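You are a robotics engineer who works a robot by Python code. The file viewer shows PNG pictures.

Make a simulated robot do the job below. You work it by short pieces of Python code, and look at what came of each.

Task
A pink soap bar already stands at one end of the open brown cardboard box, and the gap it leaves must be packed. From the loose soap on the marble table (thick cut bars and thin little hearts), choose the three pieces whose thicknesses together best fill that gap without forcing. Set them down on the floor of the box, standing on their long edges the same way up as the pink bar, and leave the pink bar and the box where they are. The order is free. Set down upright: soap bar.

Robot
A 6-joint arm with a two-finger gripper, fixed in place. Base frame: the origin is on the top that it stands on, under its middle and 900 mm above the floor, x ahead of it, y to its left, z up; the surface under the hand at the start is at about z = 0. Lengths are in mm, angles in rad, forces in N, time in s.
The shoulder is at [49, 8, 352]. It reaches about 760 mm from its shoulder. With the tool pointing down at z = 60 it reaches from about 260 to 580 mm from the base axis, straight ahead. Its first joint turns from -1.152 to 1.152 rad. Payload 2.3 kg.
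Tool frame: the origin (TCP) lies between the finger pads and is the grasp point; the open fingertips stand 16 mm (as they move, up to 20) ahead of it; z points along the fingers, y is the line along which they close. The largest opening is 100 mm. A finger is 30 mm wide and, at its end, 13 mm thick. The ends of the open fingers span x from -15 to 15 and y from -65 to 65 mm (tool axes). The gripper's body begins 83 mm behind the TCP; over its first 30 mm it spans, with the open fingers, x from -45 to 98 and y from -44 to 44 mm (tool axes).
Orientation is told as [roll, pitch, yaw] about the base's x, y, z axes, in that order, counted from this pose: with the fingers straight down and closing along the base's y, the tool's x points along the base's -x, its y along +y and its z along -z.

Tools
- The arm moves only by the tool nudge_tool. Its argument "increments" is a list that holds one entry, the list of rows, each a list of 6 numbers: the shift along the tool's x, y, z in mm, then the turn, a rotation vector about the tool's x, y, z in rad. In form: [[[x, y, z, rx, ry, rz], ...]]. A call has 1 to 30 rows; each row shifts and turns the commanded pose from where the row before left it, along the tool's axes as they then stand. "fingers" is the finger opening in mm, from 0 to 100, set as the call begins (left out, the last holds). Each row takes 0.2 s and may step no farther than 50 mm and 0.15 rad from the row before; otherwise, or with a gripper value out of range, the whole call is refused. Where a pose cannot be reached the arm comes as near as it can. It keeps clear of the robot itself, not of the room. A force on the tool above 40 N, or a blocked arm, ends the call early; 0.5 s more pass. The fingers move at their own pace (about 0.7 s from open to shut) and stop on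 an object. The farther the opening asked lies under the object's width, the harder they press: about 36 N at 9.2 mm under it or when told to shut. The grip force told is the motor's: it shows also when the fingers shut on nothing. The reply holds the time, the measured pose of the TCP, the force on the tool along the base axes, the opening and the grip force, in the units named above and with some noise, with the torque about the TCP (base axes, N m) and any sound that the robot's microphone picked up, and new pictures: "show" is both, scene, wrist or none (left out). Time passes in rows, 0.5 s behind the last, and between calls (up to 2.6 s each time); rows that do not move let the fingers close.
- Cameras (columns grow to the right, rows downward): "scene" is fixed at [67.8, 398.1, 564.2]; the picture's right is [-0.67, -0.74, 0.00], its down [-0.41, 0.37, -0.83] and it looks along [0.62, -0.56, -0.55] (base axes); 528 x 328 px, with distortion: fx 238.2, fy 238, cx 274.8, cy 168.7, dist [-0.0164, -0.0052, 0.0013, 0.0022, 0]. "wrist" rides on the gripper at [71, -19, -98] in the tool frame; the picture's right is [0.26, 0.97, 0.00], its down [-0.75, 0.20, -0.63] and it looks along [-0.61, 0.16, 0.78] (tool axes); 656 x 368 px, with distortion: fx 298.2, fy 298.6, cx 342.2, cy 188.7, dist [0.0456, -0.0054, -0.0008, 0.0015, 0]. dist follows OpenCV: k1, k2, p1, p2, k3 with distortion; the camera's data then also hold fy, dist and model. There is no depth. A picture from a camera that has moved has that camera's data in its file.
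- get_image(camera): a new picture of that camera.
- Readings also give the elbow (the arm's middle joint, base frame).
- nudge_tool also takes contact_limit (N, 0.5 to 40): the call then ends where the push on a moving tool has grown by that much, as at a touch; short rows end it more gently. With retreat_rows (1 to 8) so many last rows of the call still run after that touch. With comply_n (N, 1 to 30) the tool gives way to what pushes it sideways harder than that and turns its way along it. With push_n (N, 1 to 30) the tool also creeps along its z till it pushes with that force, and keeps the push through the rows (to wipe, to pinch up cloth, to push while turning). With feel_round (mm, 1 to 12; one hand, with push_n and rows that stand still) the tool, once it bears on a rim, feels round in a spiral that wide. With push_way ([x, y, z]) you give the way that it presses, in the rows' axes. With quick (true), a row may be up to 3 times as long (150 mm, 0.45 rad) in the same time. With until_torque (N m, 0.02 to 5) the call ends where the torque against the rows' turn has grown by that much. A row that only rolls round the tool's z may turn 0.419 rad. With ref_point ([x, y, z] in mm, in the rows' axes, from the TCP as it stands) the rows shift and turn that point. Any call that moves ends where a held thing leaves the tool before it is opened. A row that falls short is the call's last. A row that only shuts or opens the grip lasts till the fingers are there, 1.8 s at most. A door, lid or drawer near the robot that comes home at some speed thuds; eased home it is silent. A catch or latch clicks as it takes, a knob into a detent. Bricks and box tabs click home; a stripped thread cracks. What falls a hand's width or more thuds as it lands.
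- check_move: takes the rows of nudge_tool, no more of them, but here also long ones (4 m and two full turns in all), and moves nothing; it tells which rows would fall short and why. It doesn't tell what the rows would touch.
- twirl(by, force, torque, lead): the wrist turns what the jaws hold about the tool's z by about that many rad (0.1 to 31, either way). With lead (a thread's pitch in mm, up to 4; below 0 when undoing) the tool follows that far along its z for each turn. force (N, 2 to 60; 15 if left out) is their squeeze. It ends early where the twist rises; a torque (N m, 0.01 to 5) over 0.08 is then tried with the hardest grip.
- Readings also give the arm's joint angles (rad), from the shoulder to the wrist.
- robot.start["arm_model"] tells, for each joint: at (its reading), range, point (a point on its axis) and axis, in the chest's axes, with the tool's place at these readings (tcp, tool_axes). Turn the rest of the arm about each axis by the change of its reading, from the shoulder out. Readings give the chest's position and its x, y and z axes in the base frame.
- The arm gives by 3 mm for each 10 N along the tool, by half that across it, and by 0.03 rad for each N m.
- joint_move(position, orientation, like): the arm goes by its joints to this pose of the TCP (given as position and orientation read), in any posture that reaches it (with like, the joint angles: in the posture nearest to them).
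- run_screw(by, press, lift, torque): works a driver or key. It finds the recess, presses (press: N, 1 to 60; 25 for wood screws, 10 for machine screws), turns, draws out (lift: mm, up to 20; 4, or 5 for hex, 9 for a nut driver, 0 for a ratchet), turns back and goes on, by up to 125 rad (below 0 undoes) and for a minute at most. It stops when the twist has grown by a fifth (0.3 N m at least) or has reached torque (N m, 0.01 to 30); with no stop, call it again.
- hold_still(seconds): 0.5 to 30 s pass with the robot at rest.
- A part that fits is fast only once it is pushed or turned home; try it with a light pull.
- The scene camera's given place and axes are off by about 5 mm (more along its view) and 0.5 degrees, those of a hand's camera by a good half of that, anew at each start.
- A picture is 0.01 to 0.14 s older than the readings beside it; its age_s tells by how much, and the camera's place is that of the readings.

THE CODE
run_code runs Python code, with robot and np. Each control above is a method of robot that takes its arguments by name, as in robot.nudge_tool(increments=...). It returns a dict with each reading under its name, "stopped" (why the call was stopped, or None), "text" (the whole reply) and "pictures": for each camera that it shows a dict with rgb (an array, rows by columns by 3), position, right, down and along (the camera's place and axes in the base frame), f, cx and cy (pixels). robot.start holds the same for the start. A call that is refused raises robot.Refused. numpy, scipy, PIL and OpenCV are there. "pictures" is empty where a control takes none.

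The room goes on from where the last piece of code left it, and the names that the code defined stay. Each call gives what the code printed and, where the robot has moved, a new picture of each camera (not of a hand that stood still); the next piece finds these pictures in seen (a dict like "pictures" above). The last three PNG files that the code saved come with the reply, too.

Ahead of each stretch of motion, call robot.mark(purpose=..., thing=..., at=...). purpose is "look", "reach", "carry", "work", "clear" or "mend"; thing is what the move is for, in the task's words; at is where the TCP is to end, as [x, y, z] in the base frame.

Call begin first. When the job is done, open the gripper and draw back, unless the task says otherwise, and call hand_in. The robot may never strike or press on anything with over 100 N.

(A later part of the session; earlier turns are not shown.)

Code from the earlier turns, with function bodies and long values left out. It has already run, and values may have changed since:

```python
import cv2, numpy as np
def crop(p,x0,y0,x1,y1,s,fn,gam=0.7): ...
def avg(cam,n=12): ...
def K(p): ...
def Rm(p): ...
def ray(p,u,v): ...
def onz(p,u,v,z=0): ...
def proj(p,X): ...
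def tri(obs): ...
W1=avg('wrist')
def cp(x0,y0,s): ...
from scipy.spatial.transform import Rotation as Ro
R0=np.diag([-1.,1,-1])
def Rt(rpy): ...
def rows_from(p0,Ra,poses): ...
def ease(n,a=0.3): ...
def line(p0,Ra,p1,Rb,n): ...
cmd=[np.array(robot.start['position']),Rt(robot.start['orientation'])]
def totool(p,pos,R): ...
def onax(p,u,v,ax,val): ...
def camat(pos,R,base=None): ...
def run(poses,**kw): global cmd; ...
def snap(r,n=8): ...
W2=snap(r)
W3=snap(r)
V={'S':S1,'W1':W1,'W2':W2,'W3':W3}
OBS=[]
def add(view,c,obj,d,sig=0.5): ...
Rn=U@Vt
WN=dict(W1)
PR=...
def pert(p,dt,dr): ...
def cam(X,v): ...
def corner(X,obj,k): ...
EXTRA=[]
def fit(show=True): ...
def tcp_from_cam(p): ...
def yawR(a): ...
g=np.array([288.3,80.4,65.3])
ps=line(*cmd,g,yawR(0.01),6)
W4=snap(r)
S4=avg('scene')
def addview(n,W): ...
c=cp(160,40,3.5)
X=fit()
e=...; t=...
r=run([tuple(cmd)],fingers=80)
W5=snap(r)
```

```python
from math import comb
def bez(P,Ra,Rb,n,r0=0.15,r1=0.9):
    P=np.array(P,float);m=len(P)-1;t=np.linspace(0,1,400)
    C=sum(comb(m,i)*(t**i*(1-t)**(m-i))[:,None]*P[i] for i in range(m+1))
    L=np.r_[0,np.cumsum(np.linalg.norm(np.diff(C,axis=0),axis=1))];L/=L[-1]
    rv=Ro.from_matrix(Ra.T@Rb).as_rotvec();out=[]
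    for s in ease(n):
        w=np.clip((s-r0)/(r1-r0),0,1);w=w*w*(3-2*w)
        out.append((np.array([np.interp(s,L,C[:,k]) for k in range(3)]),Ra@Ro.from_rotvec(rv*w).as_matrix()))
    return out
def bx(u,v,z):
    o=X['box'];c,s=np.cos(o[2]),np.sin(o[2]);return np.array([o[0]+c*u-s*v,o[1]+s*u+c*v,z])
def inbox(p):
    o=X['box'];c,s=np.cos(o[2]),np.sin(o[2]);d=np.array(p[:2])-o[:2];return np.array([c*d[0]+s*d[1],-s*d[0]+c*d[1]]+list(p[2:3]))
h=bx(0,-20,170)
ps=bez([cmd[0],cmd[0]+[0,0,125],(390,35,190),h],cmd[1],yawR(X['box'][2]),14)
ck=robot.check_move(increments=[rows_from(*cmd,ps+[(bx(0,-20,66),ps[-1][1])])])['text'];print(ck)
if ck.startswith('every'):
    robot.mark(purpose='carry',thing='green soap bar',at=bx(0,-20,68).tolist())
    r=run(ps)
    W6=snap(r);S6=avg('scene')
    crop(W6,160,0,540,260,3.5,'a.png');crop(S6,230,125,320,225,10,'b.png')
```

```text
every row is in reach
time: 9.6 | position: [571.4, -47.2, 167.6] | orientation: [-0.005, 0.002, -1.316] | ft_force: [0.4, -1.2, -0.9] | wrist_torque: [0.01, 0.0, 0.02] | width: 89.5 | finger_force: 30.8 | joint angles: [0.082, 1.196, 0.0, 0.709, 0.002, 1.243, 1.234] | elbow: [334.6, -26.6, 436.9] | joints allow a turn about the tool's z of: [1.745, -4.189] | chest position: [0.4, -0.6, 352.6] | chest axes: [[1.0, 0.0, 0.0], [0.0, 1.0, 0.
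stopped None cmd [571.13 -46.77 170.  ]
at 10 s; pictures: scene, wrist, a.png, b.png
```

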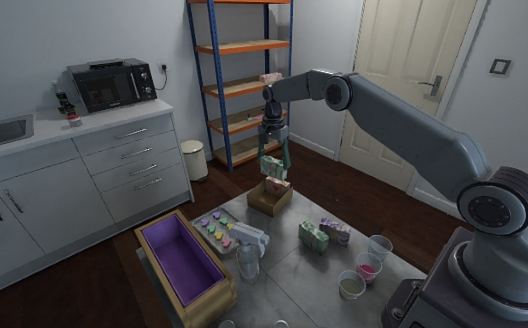

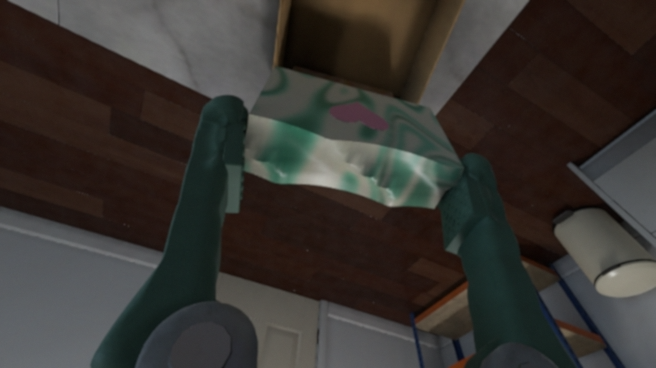

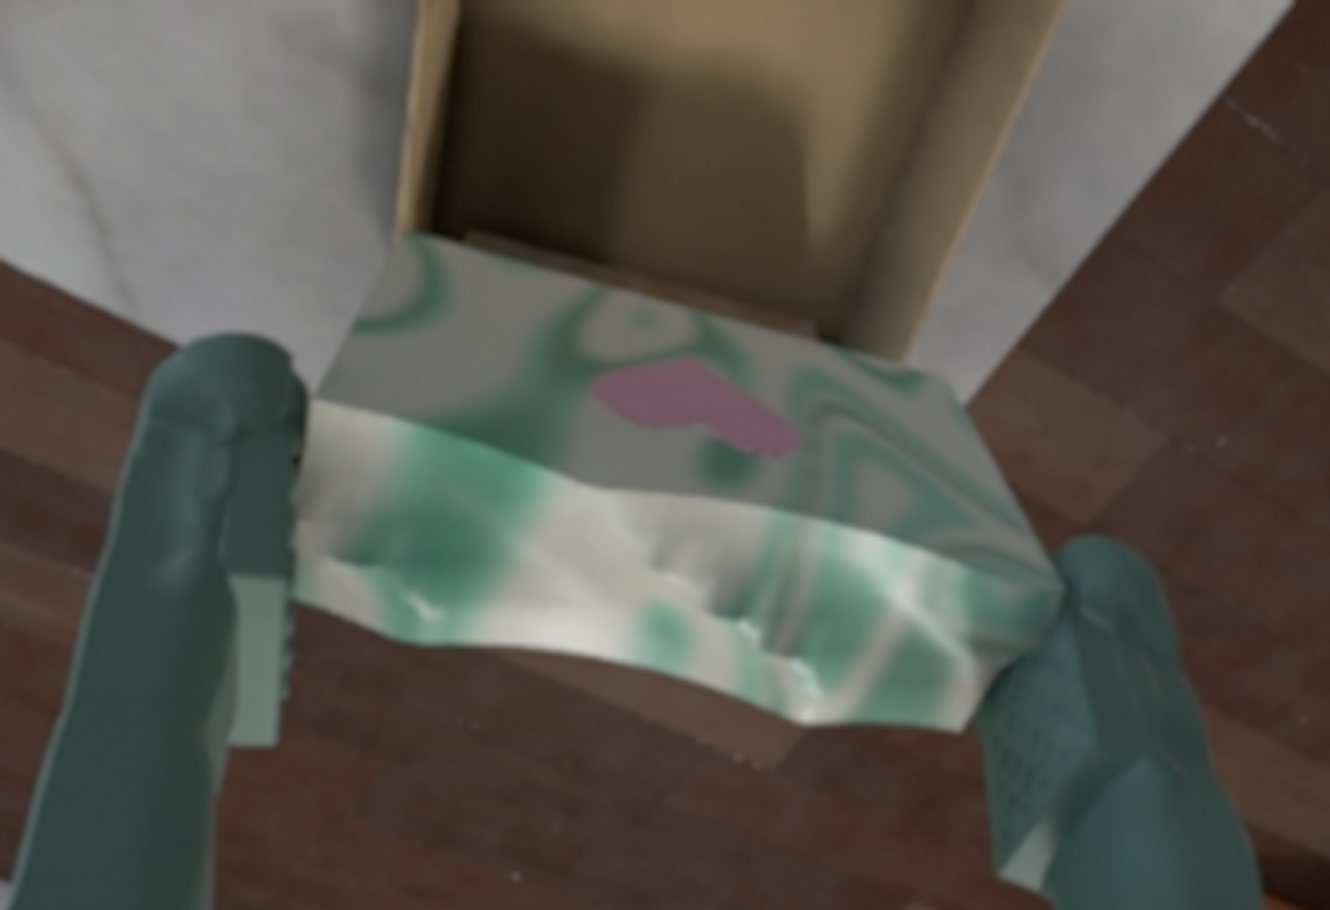

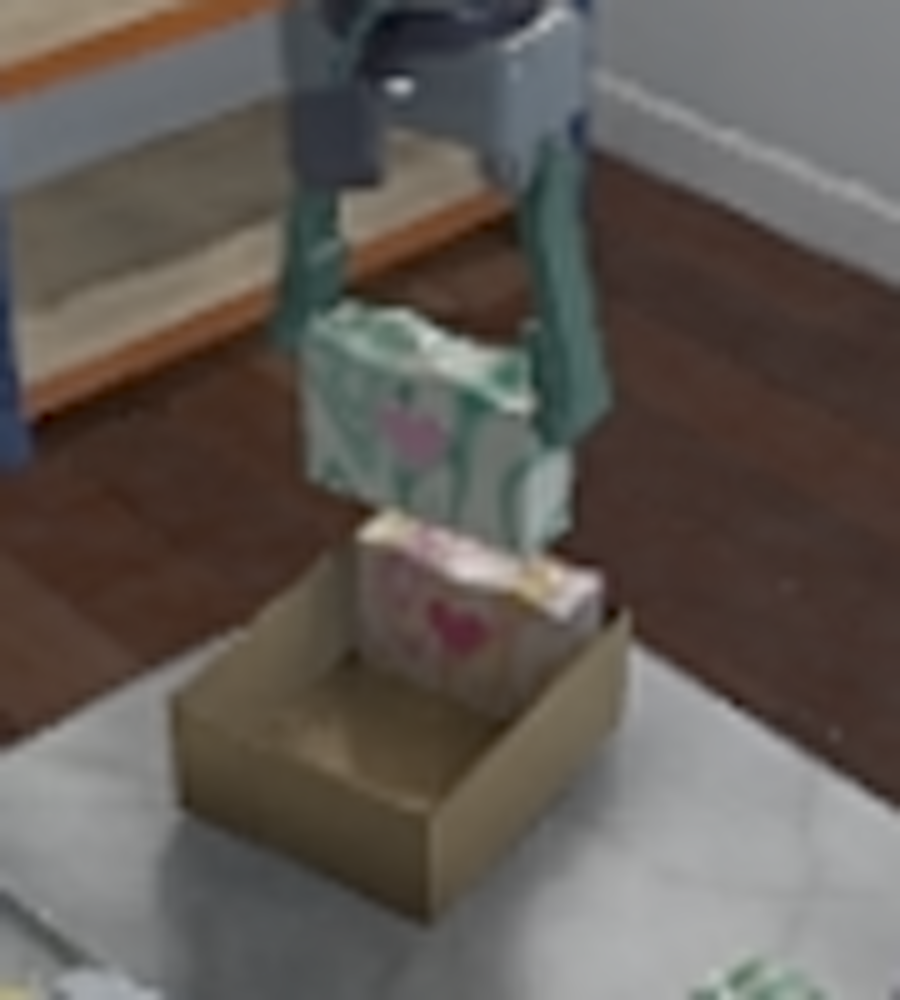

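```python
addview('W6',W6);c=cp(160,0,3.5)
add('W6',c,'pink',{(-1,1,0):(469,230),(1,1,0):(816,325)})
RIM=[('W6',c(420,3),0,-1),('W6',c(396,222),0,-1),('W6',c(1064,5),0,1),('W6',c(910,355),0,1)]
def rimres(X_,C):
    o=X_['box'];c_,s=np.cos(o[2]),np.sin(o[2]);out=[]
    for v,uv,ax,sg in RIM:
        d=onz(C[v],*uv,X_['tz'][0]+o[5])[:2]-o[:2];q=[c_*d[0]+s*d[1],-s*d[0]+c_*d[1]]
        out.append((q[ax]-sg*o[3+ax]/2)/0.4)
    return np.array(out)
EXTRA[:]=[rimres]
X=fit()
def truepose(n):
    t,e=tcp_from_cam(V[n]);Q=Ro.from_rotvec(X[n][3:]).as_matrix()@Rt(e)
    return V[n]['position']+X[n][:3]-Q@WN['position'],Q
t,Q=truepose('W6');print('tcp',t,inbox(t),Ro.from_matrix(Q@R0).as_euler('xyz').round(4).tolist(),tcp_from_cam(W6)[0])
for k in[(-1,1,0),(1,1,0)]:print('pink',inbox(corner(X,'pink',k)))
T=pert(WN,X['mount'][:3],X['mount'][3:])
zg=truepose('W4')[0][2];print('zg',zg)
for uv in[(400,232),(943,372)]:
    q=onz(T,*c(*uv),zg);print('held bottom',q,inbox(t+Q@q))
for uv,hh in[((314,400),X['G1'][6]),((1062,590),X['G1'][8]),((962,731),X['G1'][7])]:
    q=onz(T,*c(*uv),zg-hh);print('held top',q,inbox(t+Q@q))
crop(W6,260,0,480,130,6,'a.png',0.5)
```

```text
mount [-1.983 -3.943  1.829 -0.004  0.004  0.002] +- [0.824 0.45  0.988 0.002 0.002 0.002]
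S [ 3.311 -2.778  5.45   0.004 -0.002  0.005] +- [2.529 3.143 3.829 0.005 0.004 0.003]
pad [ 10.697  43.423 -19.767] +- [0.215 0.504 1.278]
tz [0.016 3.038] +- [0.492 0.751]
box [567.346 -26.832   0.254 108.264 127.866  48.476] +- [0.793 1.03  0.004 0.503 0.79  0.558]
pink [580.526 -74.663   0.252  89.162  26.98   56.779  56.096  61.738  56.347] +- [0.931 1.023 0.007 0.664 0.758 1.417 1.289 0.748 0.711]
G1 [289.322  81.313   0.01   86.562  25.239  57.74   56.172  59.481  61.867] +- [0.531 0.717 0.004 0.373 0.293 0.687 0.677 0.584 0.607]
G2 [342.181   8.083   0.008  86.523  25.507  56.584  58.132  57.846  59.136] +- [0.555 0.751 0.006 0.433 0.449 0.75  0.586 0.761 0.775]
P [311.318 -51.197   0.35   87.247  23.958  59.048  57.308  61.724  56.521] +- [0.651 1.021 0.009 0.471 0.843 1.085 0.788 1.38  1.212]
W1 [-0.146  0.315  0.069  0.002 -0.001 -0.   ] +- [0.468 0.483 0.495 0.002 0.002 0.002]
W2 [ 0.673  0.046  0.364  0.    -0.002  0.007] +- [0.422 0.428 0.477 0.002 0.002 0.002]
W3 [ 0.659  0.768 -0.924  0.002  0.002 -0.002] +- [0.401 0.432 0.402 0.002 0.002 0.001]
W4 [-0.188 -0.803 -0.93   0.002 -0.    -0.002] +- [0.392 0.474 0.407 0.002 0.002 0.002]
W6 [-0.185 -0.424 -1.554  0.     0.002  0.   ] +- [0.478 0.471 0.53  0.002 0.002 0.002]
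res W1 box (1, 1, 0) [0.1  1.53]
res W2 G2 (1, 1, 0) [-0.4   1.44]
res W2 G2 (1, 1, 1) [-0.48 -1.1 ]
res W3 G1 (1, 1, 0) [1.31 0.58]
res W4 G2 (-1, 1, 0) [-1.12  0.29]
cost 65.39922564987526 289
tcp [571.09 -46.67 168.2 ] [ -1.35 -20.14 168.2 ] [-0.0045, 0.0023, -1.3162] [571.47 -46.3  169.86]
pink [-43.81 -36.06   3.05]
pink [ 45.35 -36.18   3.05]
zg 64.83544288043043
held bottom [ 13.59 -44.36  64.84] [-46.02  -6.45 103.6 ]
held bottom [14.05 42.81 64.84] [ 41.15  -5.9  103.2 ]
held top [ 13.3  -43.91   8.66] [-45.32  -6.87 159.76]
held top [14.33 42.11  2.97] [ 40.72  -5.77 165.07]
held top [-10.61  42.35   5.35] [ 40.98 -30.7  162.63]
at 10 s; pictures: a.png
```

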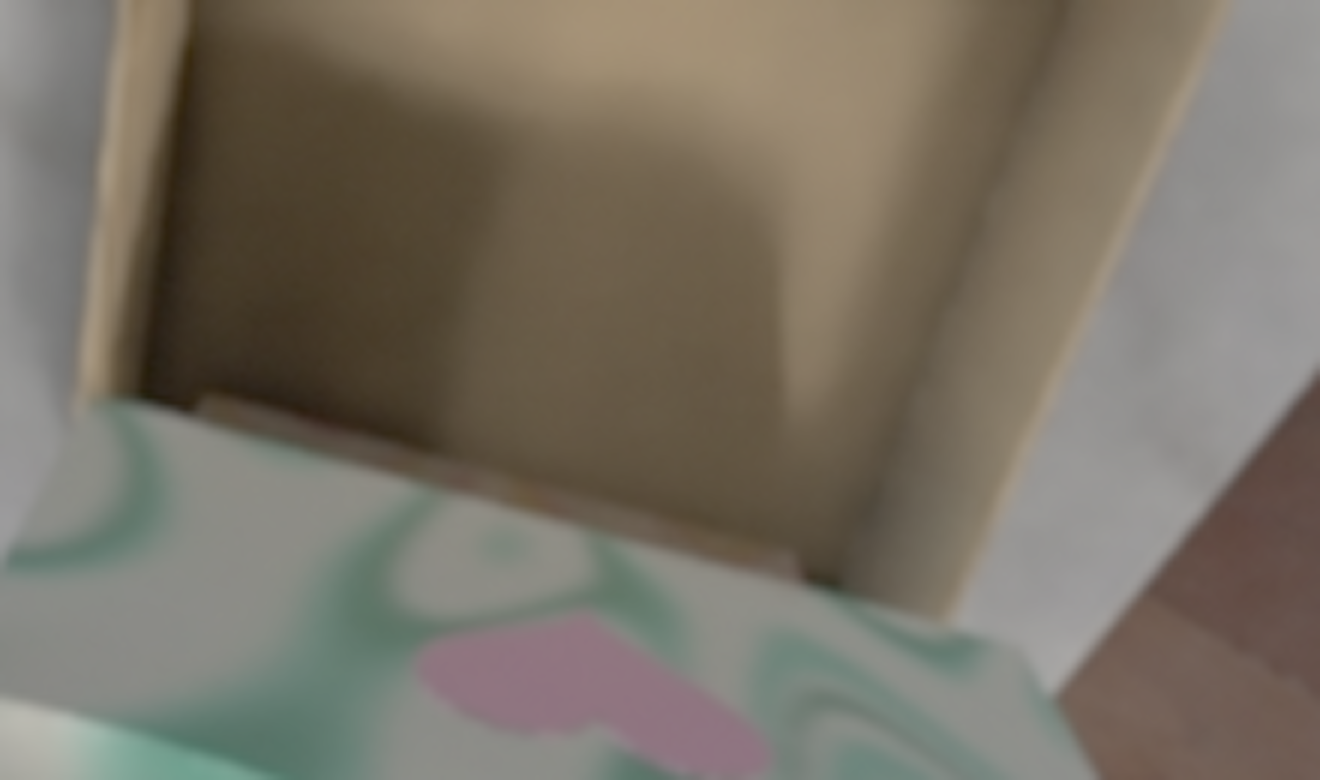

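```python
def down(p1,R1,n,k=2.2):
    ps=line(*cmd,p1,R1,n);rv=Ro.from_matrix(cmd[1].T@R1).as_rotvec();out=[]
    for i,(p,R) in enumerate(ps):
        s=min(1,ease(n)[i]*k);p[:2]=cmd[0][:2]+(np.array(p1[:2])-cmd[0][:2])*s
        out.append((p,cmd[1]@Ro.from_rotvec(rv*s).as_matrix()))
    return out
q=inbox(cmd[0]);print(q)
p1=bx(q[0]+2.4,q[1],76)
Rb=Rt([0,0,X['box'][2]-0.004-np.pi/2])
print(robot.check_move(increments=[rows_from(*cmd,[(p1,Rb),(p1-[0,0,10],Rb)])])['text'])
robot.mark(purpose='carry',thing='green soap bar',at=[p1[0],p1[1],68])
r=run(down(p1,Rb,8))
if r['stopped'] is None and np.linalg.norm(r['ft_force'])<4:
    r=run([(p1-[0,0,1.5*i],Rb) for i in range(1,8)],contact_limit=3)
    print(r['text'])
W7=snap(r);S7=avg('scene');print(tcp_from_cam(W7))
crop(W7,160,0,540,260,3.5,'a.png');crop(S7,235,155,305,225,14,'b.png')
```

```text
[ -1.35 -20.25 170.  ]
every row is in reach
time: 11.6 | position: [574.0, -45.3, 76.2] | orientation: [-0.003, 0.002, -1.316] | ft_force: [-0.1, 1.1, -1.0] | wrist_torque: [-0.02, -0.01, -0.02] | width: 89.5 | finger_force: 31.1 | joint angles: [0.08, 1.408, 0.0, 0.628, 0.0, 1.107, 1.236] | elbow: [346.3, -26.9, 371.8] | joints allow a turn about the tool's z of: [1.745, -4.189] | chest position: [0.4, -0.6, 352.6] | chest axes: [[1.0, 0.0, 0.0], [0.0, 1.0, 0
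stopped None cmd [573.45 -46.17  76.  ]
time: 13.5 | position: [574.4, -46.1, 68.7] | orientation: [0.0, 0.0, -1.317] | ft_force: [-1.2, -0.1, 0.3] | wrist_torque: [0.01, -0.03, 0.0] | width: 89.5 | finger_force: 30.8 | joint angles: [0.08, 1.429, 0.0, 0.611, 0.002, 1.101, 1.236] | elbow: [348.4, -28.1, 366.8] | joints allow a turn about the tool's z of: [1.745, -4.189] | chest position: [0.4, -0.6, 352.6] | chest axes: [[1.0, 0.0, 0.0], [0.0, 1.0, 0.0], [
stopped stopped in row 7: the force on the tool changed by as much as was asked; the commanded pose now lies on the row's line, as far along as the tool got cmd [573.45 -46.17  65.5 ]
time: 13.5
position: [574.4, -46.1, 68.7]
orientation: [0.0, 0.0, -1.317]
ft_force: [-1.2, -0.1, 0.3]
wrist_torque: [0.01, -0.03, 0.0]
width: 89.5
finger_force: 30.8
joint angles: [0.08, 1.429, 0.0, 0.611, 0.002, 1.101, 1.236]
elbow: [348.4, -28.1, 366.8]
joints allow a turn about the tool's z of: [1.745, -4.189]
chest position: [0.4, -0.6, 352.6]
chest axes: [[1.0, 0.0, 0.0], [0.0, 1.0, 0.0], [0.0, 0.0, 1.0]]
stopped in row 7: the force on the tool changed by as much as was asked; the commanded pose now lies on the row's line, as far along as the tool got
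(array([574.  , -47.65,  68.32]), array([ 0.  ,  0.  , -1.32]))
at 14 s; pictures: scene, wrist, a.png, b.png
```

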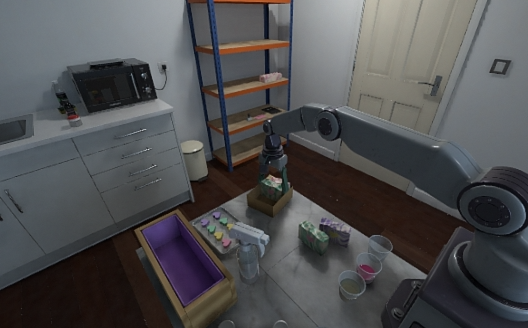

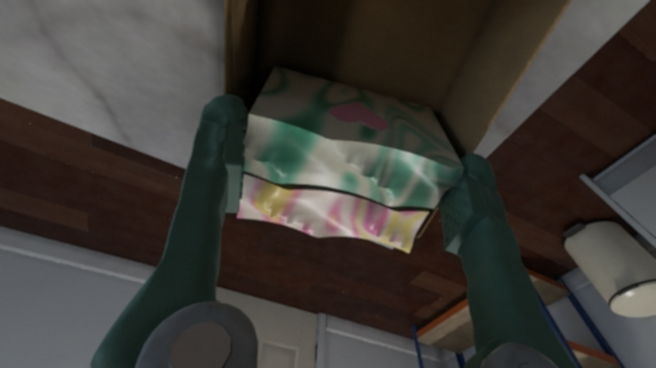

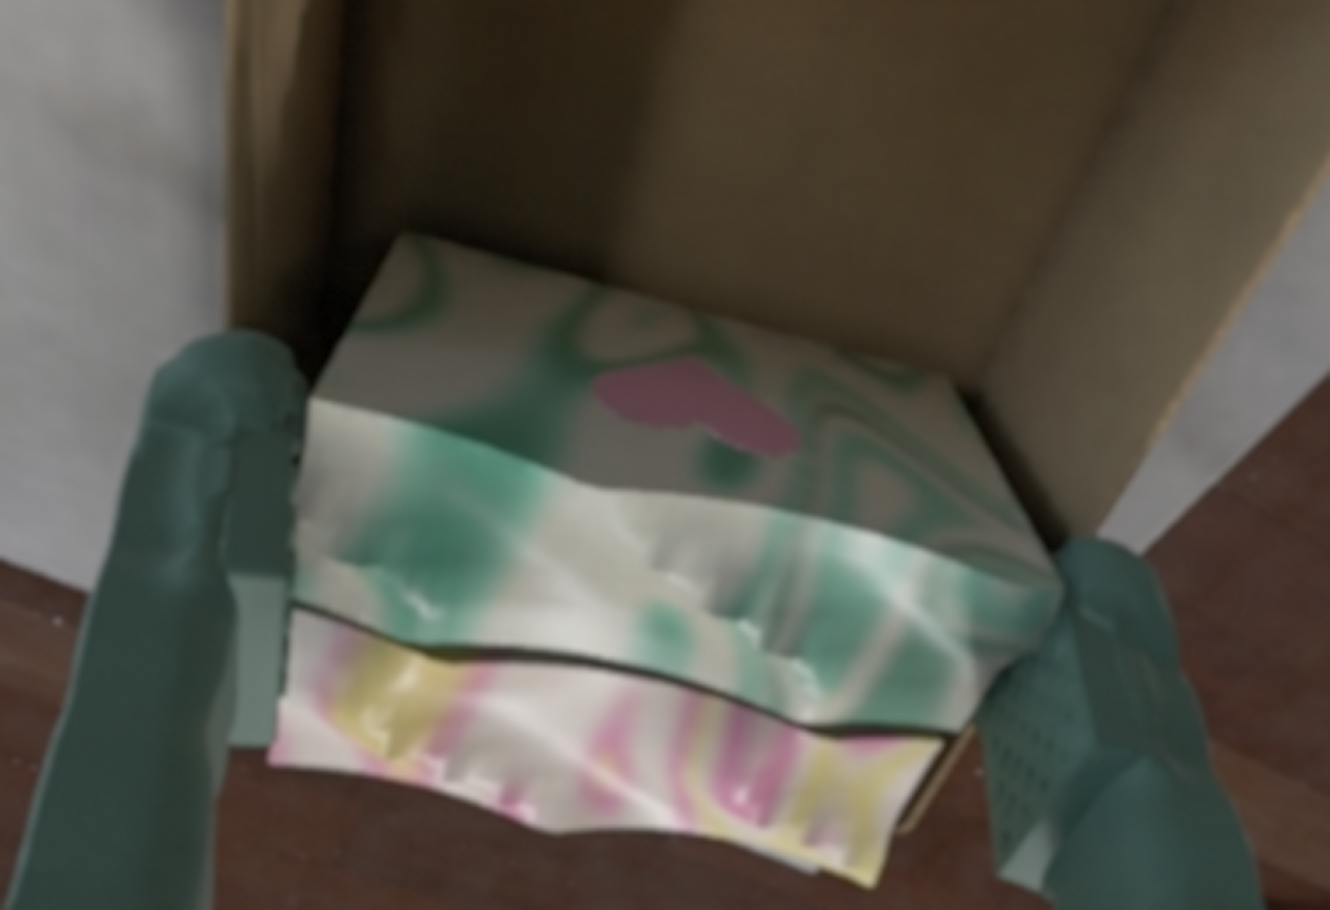

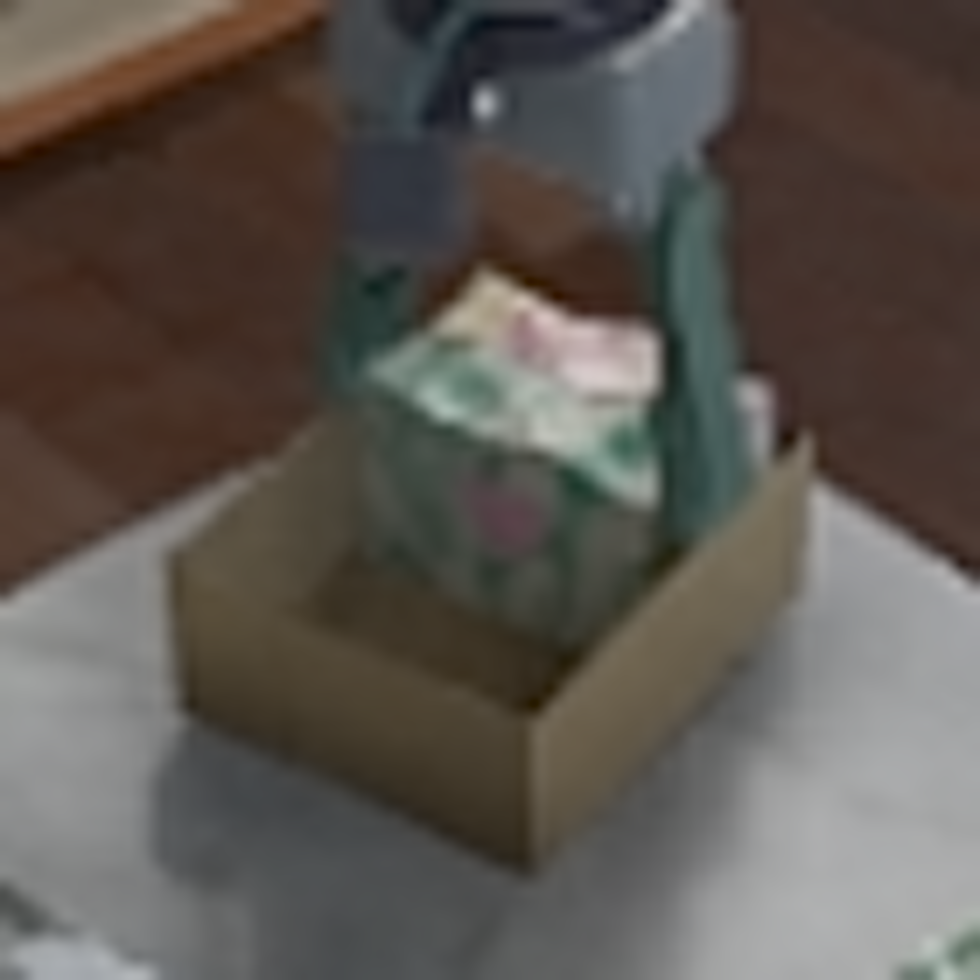

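```python
cmd[0][2]=68.5
robot.mark(purpose='clear',thing='green soap bar',at=[cmd[0][0],cmd[0][1],68.5])
r=run([tuple(cmd)],fingers=100)
W8=snap(r);crop(W8,160,0,540,260,3.5,'a.png');print(tcp_from_cam(W8))
```

```text
time: 14.1 | position: [574.5, -46.1, 68.8] | orientation: [0.0, 0.0, -1.317] | ft_force: [0.1, 0.1, -0.3] | mean force: [-0.24, -0.23, -0.15] | wrist_torque: [0.01, 0.01, 0.0] | width: 99.9 | finger_force: 0.0 | joint angles: [0.08, 1.428, 0.0, 0.611, 0.002, 1.101, 1.236] | elbow: [348.4, -28.1, 366.8] | joints allow a turn about the tool's z of: [1.745, -4.189] | chest position: [0.4, -0.6, 352.6] | chest axes: [[1
stopped None cmd [573.45 -46.17  68.5 ]
(array([574.15, -47.65,  68.34]), array([ 0.  , -0.  , -1.32]))
at 14 s; pictures: scene, wrist, a.png
```

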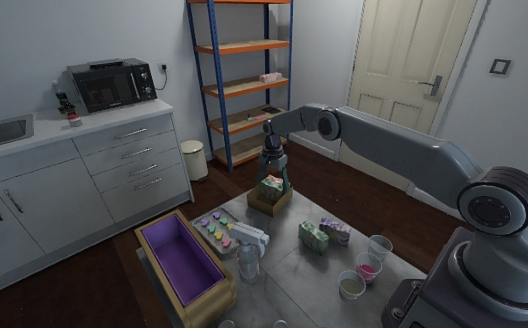

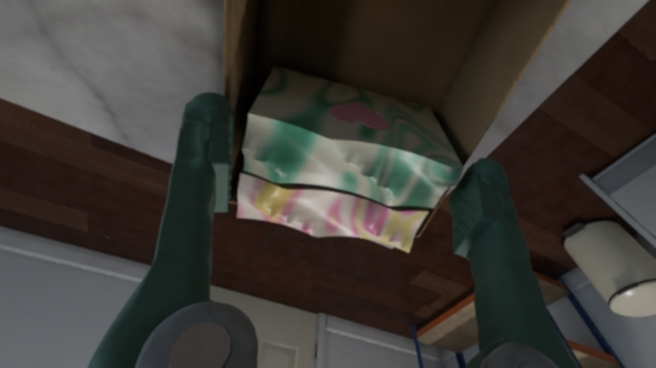

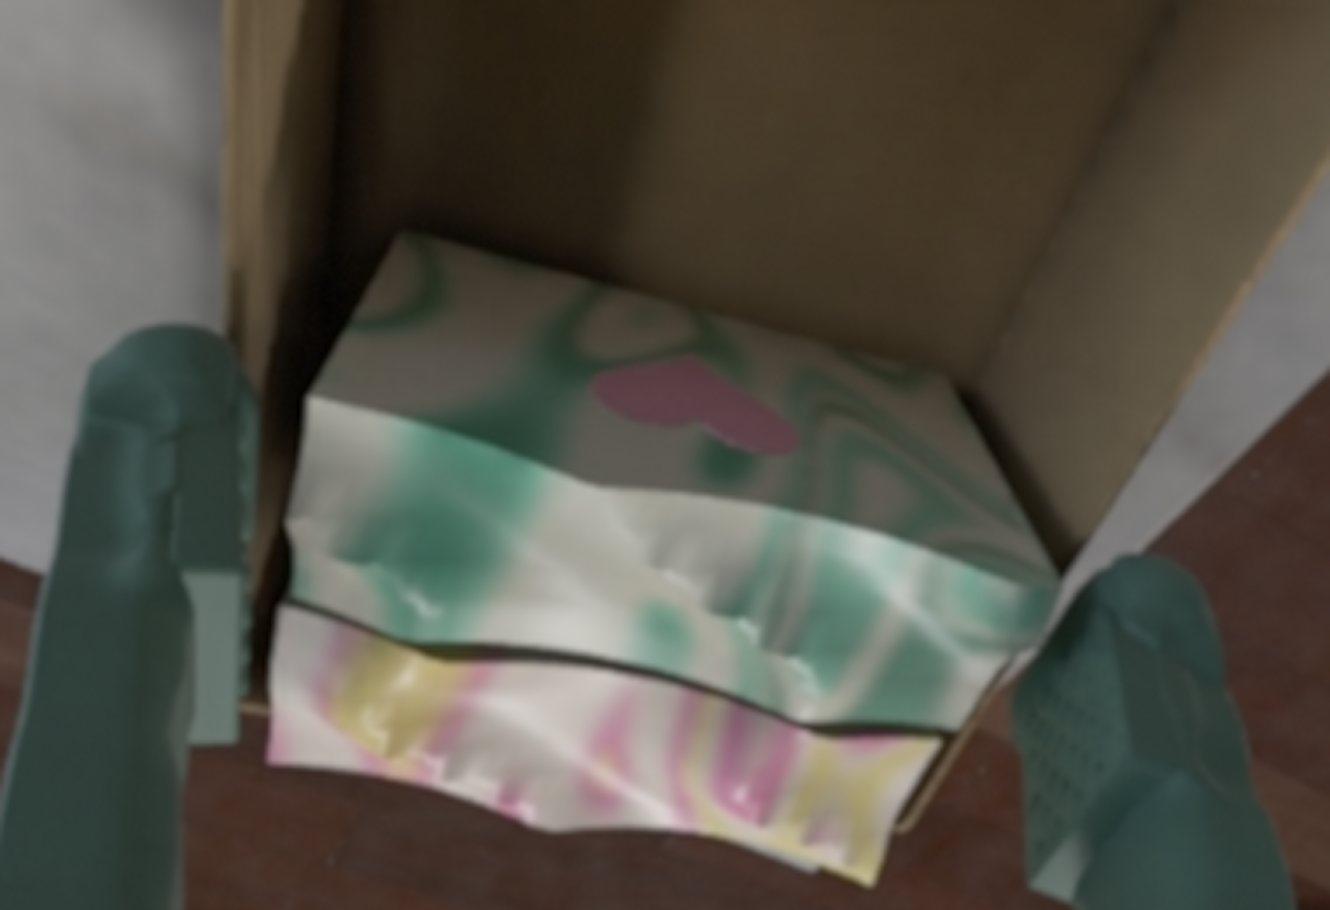

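```python
addview('W8',W8);c=cp(160,0,3.5)
PR['G1b']=([573,-45,.254,86.6,25.3,57.7,56.2,59.5,61.9],[20,20,.5,5,5,5,5,5,5])
add('W8',c,'G1b',{(-1,1,0):(401,231),(1,1,0):(945,372),(-1,1,1):(310,397),(-1,-1,1):(292,595),(1,1,1):(1063,590),(1,-1,1):(961,730)})
add('W8',c,'pink',{(-1,1,1):(282,603),(-1,-1,1):(267,763),(1,1,1):(943,740),(1,-1,1):(875,887)})
add('W8',c,'box',{(1,-1,1):(908,833)})
RIM+= [('W8',c(222,5),0,-1),('W8',c(226,300),0,-1),('W8',c(1328,172),0,1),('W8',c(1110,515),0,1)]
EXTRA.append(lambda X_,C:(X_['G1b'][3:]-X_['G1'][3:])/0.1)
X=fit()
for o in('pink','G1b'):print(o,[inbox(corner(X,o,k)) for k in[(-1,1,0),(1,1,0),(-1,-1,0),(1,-1,0)]])
g=np.array([X['G2'][0]-0.8,X['G2'][1],65.5])
ps=bez([cmd[0],cmd[0]+[0,0,55],cmd[0]+[0,0,85],g+[0,0,95],g+[0,0,75],g],cmd[1],yawR(X['G2'][2]),14,0.15,0.8)
print(np.array([p for p,_ in ps]))
ck=robot.check_move(increments=[rows_from(*cmd,ps)])['text'];print(ck)
if ck.startswith('every'):
    robot.mark(purpose='reach',thing='second green soap bar',at=g.tolist())
    r=run(ps)
    W9=snap(r);print(tcp_from_cam(W9));crop(W9,100,40,540,340,3,'a.png')
```

```text
mount [-2.09  -3.605  1.894 -0.002  0.004  0.003] +- [0.759 0.402 0.875 0.002 0.002 0.002]
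S [ 4.1   -2.482  5.377  0.003 -0.002  0.004] +- [2.48  3.073 3.763 0.005 0.004 0.003]
pad [ 10.676  43.297 -19.858] +- [0.21  0.482 1.169]
tz [0.016 3.35 ] +- [0.492 0.472]
box [567.252 -27.666   0.254 108.434 128.532  48.91 ] +- [0.626 0.795 0.003 0.429 0.619 0.554]
pink [579.71  -74.7     0.25   88.89   26.165  57.896  55.784  61.039  55.992] +- [0.658 0.841 0.005 0.47  0.459 0.731 0.739 0.545 0.533]
G1 [289.471  80.995   0.007  86.771  25.225  58.038  56.312  58.953  61.424] +- [0.53  0.702 0.003 0.332 0.249 0.54  0.527 0.475 0.489]
G2 [342.144   7.708   0.008  86.461  25.494  56.571  58.081  57.86   59.138] +- [0.528 0.717 0.005 0.413 0.446 0.73  0.564 0.756 0.763]
P [311.257 -51.679   0.349  87.348  24.022  58.976  57.257  61.602  56.444] +- [0.604 0.974 0.009 0.45  0.839 1.076 0.782 1.372 1.206]
W1 [-0.204  0.334  0.049  0.002 -0.    -0.   ] +- [0.471 0.485 0.491 0.002 0.002 0.002]
W2 [ 0.727  0.036  0.406  0.    -0.002  0.007] +- [0.421 0.427 0.478 0.002 0.002 0.002]
W3 [ 0.776  0.722 -0.796  0.001  0.002 -0.002] +- [0.411 0.426 0.388 0.002 0.002 0.001]
W4 [-0.219 -0.878 -0.888  0.001 -0.    -0.002] +- [0.39  0.465 0.379 0.002 0.002 0.002]
W6 [-0.249 -0.464 -1.344  0.     0.003 -0.   ] +- [0.433 0.439 0.468 0.002 0.002 0.002]
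W8 [ 0.187  0.881 -0.151 -0.     0.002  0.   ] +- [0.418 0.435 0.404 0.002 0.002 0.002]
G1b [573.04  -45.841   0.259  86.786  25.219  58.058  56.315  58.924  61.42 ] +- [0.625 0.792 0.004 0.341 0.257 0.541 0.528 0.477 0.49 ]
res W1 box (1, 1, 0) [0.21 1.57]
res W1 pink (1, 1, 1) [-0.16 -1.1 ]
res W2 box (-1, 1, 1) [-0.05  1.02]
res W2 G2 (1, 1, 0) [-0.31  1.38]
res W2 G2 (1, 1, 1) [-0.49 -1.17]
res W3 G1 (1, 1, 0) [1.58 0.81]
res W3 box (-1, 1, 1) [0.11 1.01]
res W4 G1 (1, 1, 0) [1.12 0.49]
res W4 G2 (-1, 1, 0) [-1.02  0.36]
cost 76.40561679765591 336
pink [array([-44.16, -35.36,   3.37]), array([ 44.73, -35.78,   3.37]), array([-44.28, -61.53,   3.37]), array([ 44.61, -61.95,   3.37])]
G1b [array([-42.43,  -6.65,   3.37]), array([44.36, -6.22,  3.37]), array([-42.3 , -31.87,   3.37]), array([ 44.49, -31.44,   3.37])]
[[573.44 -46.17  72.5 ]
 [572.96 -46.06  84.47]
 [567.62 -44.82 103.54]
 [548.13 -40.29 122.59]
 [517.89 -33.27 134.71]
 [485.8  -25.83 141.05]
 [453.22 -18.26 143.72]
 [420.54 -10.68 143.03]
 [388.26  -3.18 137.89]
 [358.81   3.65 124.24]
 [344.15   7.06 101.24]
 [341.55   7.66  81.48]
 [341.35   7.71  69.5 ]
 [341.34   7.71  65.5 ]]
every row is in reach
time: 17.4 | position: [342.6, 9.2, 65.5] | orientation: [0.002, 0.002, -1.564] | ft_force: [0.1, -0.7, 0.6] | wrist_torque: [-0.02, 0.01, 0.0] | width: 99.9 | finger_force: 0.1 | joint angles: [-0.023, 0.89, 0.0, 2.173, 0.01, 0.077, 1.574] | elbow: [297.6, 7.7, 518.3] | joints allow a turn about the tool's z of: [1.571, -4.712] | chest position: [0.4, -0.6, 352.6] | chest axes: [[1.0, 0.0, 0.0], [0.0, 1.0, 0.0], [0.
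stopped None cmd [341.34   7.71  65.5 ]
(array([342.08,   8.04,  65.37]), array([ 0.  ,  0.  , -1.56]))
at 17 s; pictures: scene, wrist, a.png
```

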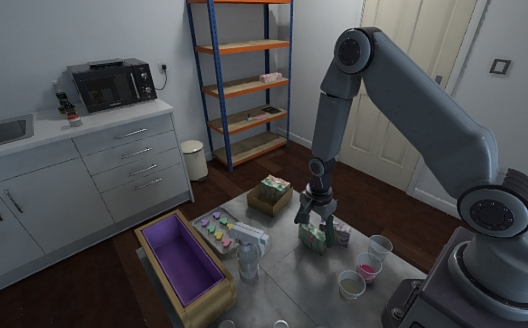

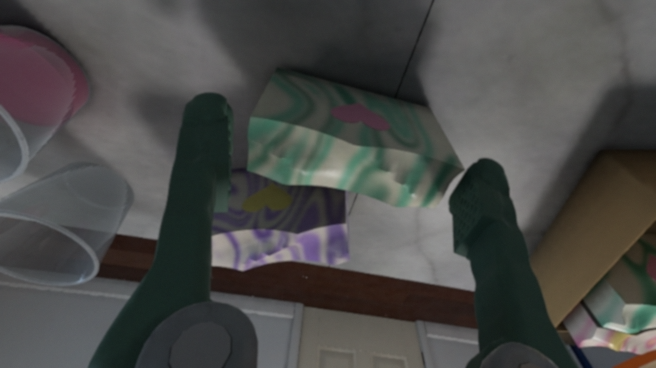

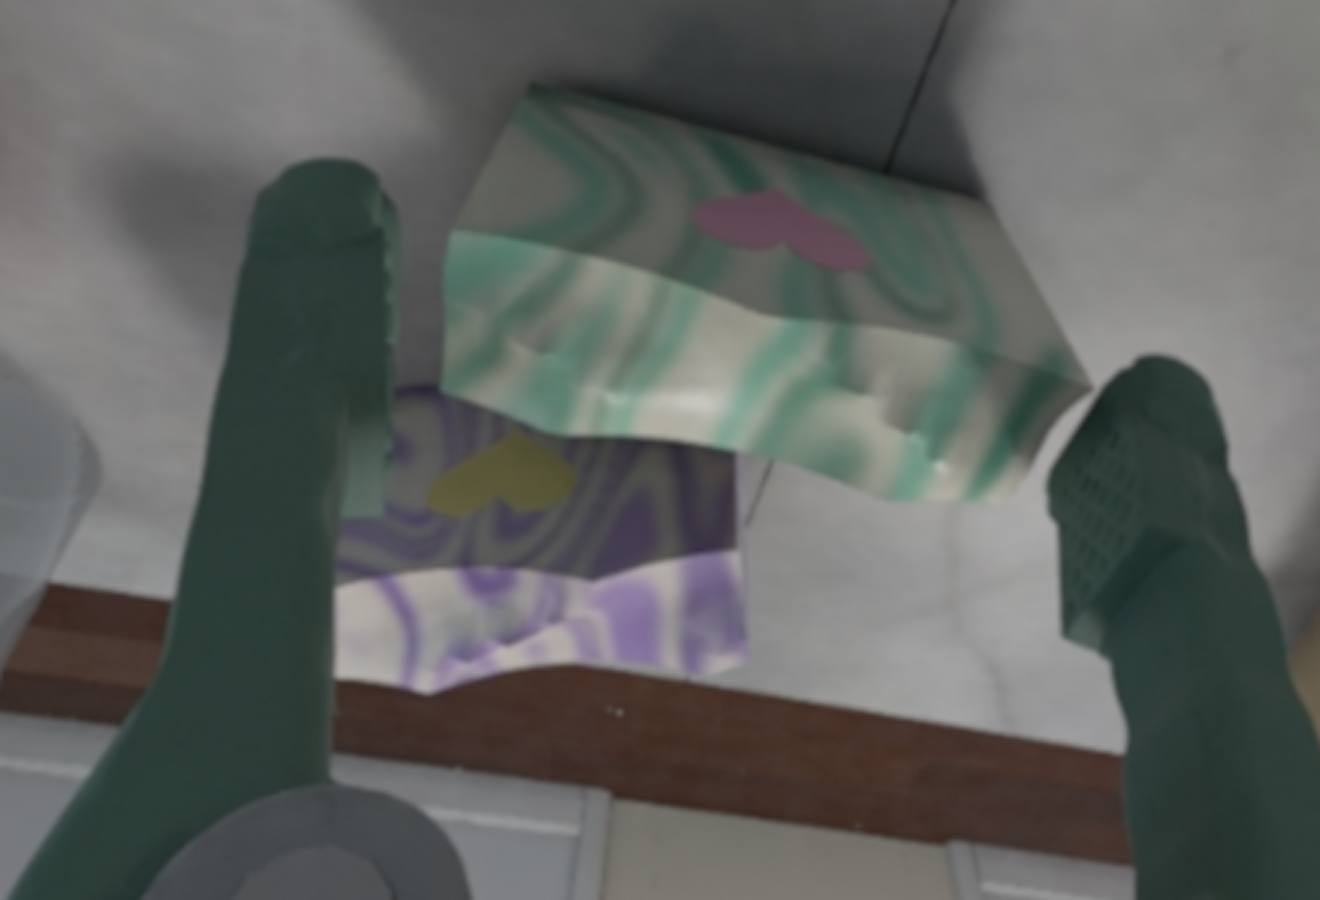

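```python
r=run([tuple(cmd)],fingers=80)
W10=snap(r)
if 86<r['width']<93 and r['finger_force']>20:
    h=bx(1.0,10.0,148)
    ps=bez([cmd[0],cmd[0]+[0,0,70],cmd[0]+[15,0,105],h+[-90,0,12],h],cmd[1],Rb,12)
    ck=robot.check_move(increments=[rows_from(*cmd,ps)])['text'];print(ck)
    if ck.startswith('every'):
        robot.mark(purpose='carry',thing='second green soap bar',at=[h[0],h[1],68.5])
        r=run(ps)
        W11=snap(r);S11=avg('scene');print(tcp_from_cam(W11))
        crop(W11,160,0,540,260,3.5,'a.png');crop(S11,230,125,320,225,10,'b.png')
```

```text
time: 18.1 | position: [342.7, 9.1, 65.7] | orientation: [0.002, 0.0, -1.564] | ft_force: [-0.1, 0.5, -0.2] | mean force: [0.23, -0.18, 0.16] | wrist_torque: [0.08, 0.0, 0.01] | width: 89.5 | finger_force: 32.6 | joint angles: [-0.023, 0.888, 0.0, 2.173, 0.01, 0.079, 1.576] | elbow: [297.6, 7.7, 518.3] | joints allow a turn about the tool's z of: [1.571, -4.712] | chest position: [0.4, -0.6, 352.6] | chest axes: [[1.
stopped None cmd [341.34   7.71  65.5 ]
every row is in reach
time: 20.9 | position: [566.3, -18.0, 147.6] | orientation: [-0.005, -0.004, -1.322] | ft_force: [0.2, -1.0, -1.5] | wrist_torque: [-0.02, -0.05, 0.0] | width: 89.5 | finger_force: 31.9 | joint angles: [0.03, 1.189, 0.0, 0.813, -0.005, 1.141, 1.293] | elbow: [332.6, -11.5, 441.9] | joints allow a turn about the tool's z of: [1.571, -4.189] | chest position: [0.4, -0.6, 352.6] | chest axes: [[1.0, 0.0, 0.0], [0.0, 1.0
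stopped None cmd [565.7  -17.74 148.  ]
(array([565.69, -17.21, 148.28]), array([-0.  , -0.  , -1.32]))
at 21 s; pictures: scene, wrist, a.png, b.png
```

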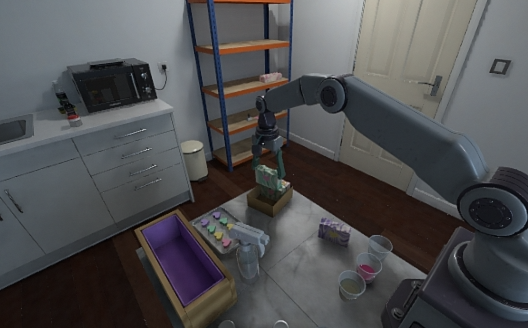

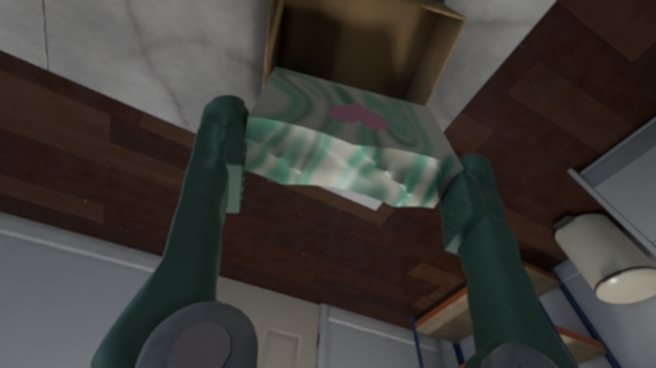

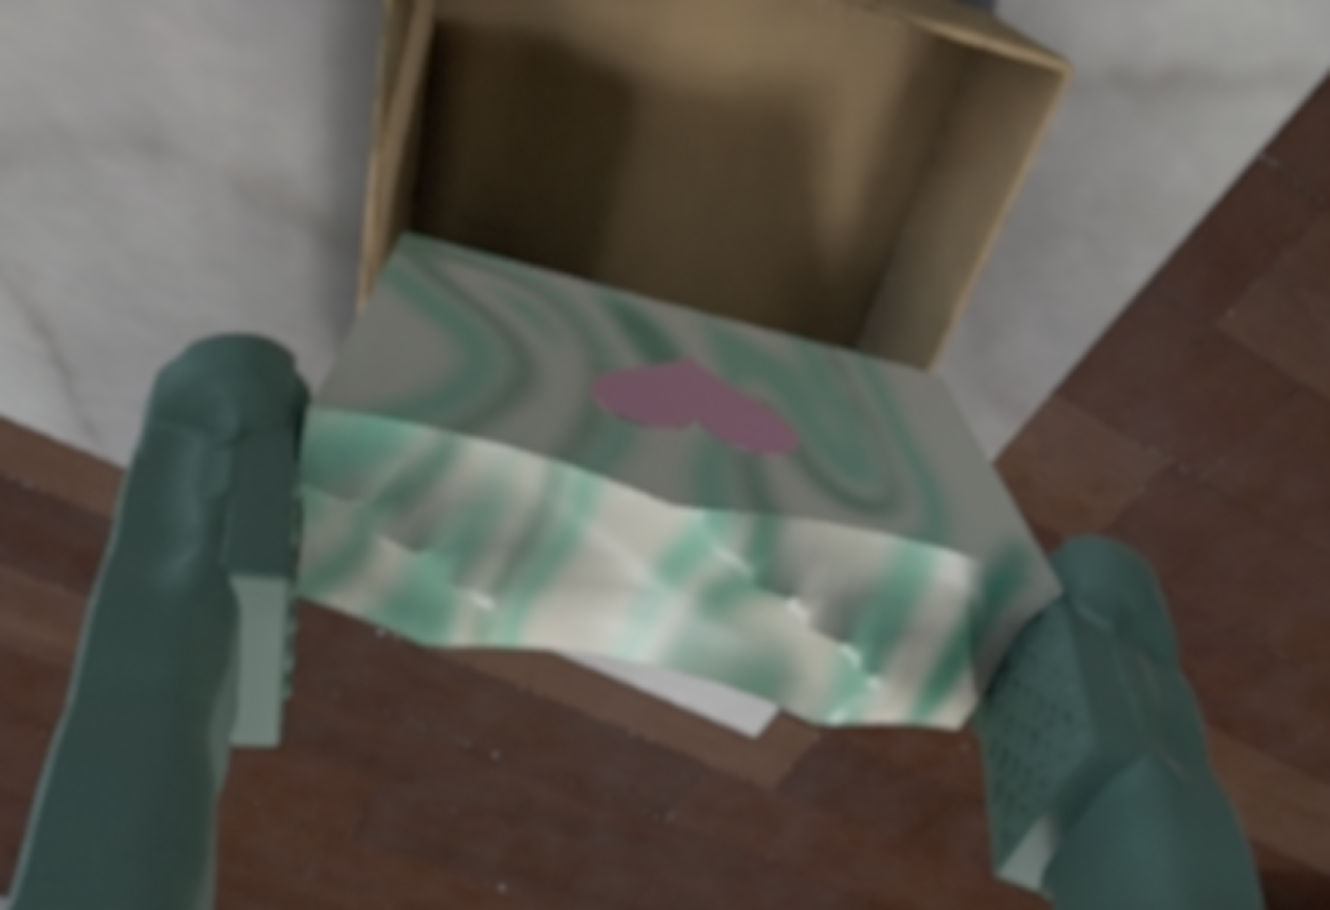

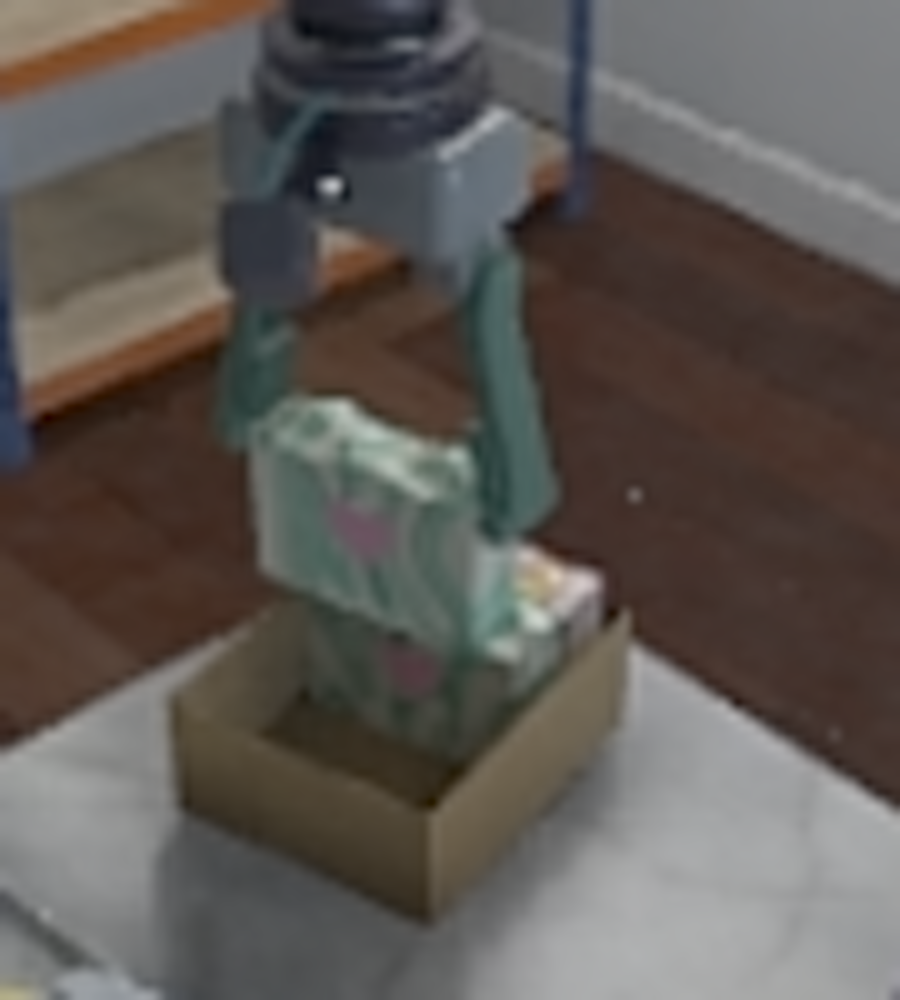

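```python
p1=np.array([cmd[0][0],cmd[0][1],74.])
r=run(down(p1,Rb,7))
if r['stopped'] is None and np.linalg.norm(r['ft_force'])<4:
    r=run([(p1-[0,0,1.5*i],Rb) for i in range(1,7)],contact_limit=3)
W12=snap(r);print(tcp_from_cam(W12))
crop(W12,160,0,540,300,3.5,'a.png')
```

```text
time: 22.5 | position: [565.8, -17.4, 73.7] | orientation: [-0.003, -0.004, -1.322] | ft_force: [-0.9, 0.0, -1.3] | wrist_torque: [0.02, 0.02, -0.01] | width: 89.5 | finger_force: 31.4 | joint angles: [0.03, 1.353, 0.0, 0.766, -0.005, 1.025, 1.293] | elbow: [343.5, -9.0, 390.4] | joints allow a turn about the tool's z of: [1.571, -4.189] | chest position: [0.4, -0.6, 352.6] | chest axes: [[1.0, 0.0, 0.0], [0.0, 1.0, 
stopped None cmd [565.7  -17.74  74.  ]
time: 24.0 | position: [566.3, -17.3, 70.1] | orientation: [-0.004, -0.004, -1.321] | ft_force: [-0.9, -0.5, 0.5] | wrist_torque: [-0.02, -0.05, 0.0] | width: 89.5 | finger_force: 32.0 | joint angles: [0.03, 1.363, 0.0, 0.759, -0.005, 1.021, 1.293] | elbow: [346.5, -11.2, 387.8] | joints allow a turn about the tool's z of: [1.571, -4.189] | chest position: [0.4, -0.6, 352.6] | chest axes: [[1.0, 0.0, 0.0], [0.0, 1.0,
stopped stopped in row 5: the force on the tool changed by as much as was asked; the commanded pose now lies on the row's line, as far along as the tool got cmd [565.7  -17.74  65.  ]
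(array([566.77, -16.82,  69.27]), array([-0.  , -0.  , -1.32]))
at 24 s; pictures: scene, wrist, a.png
```

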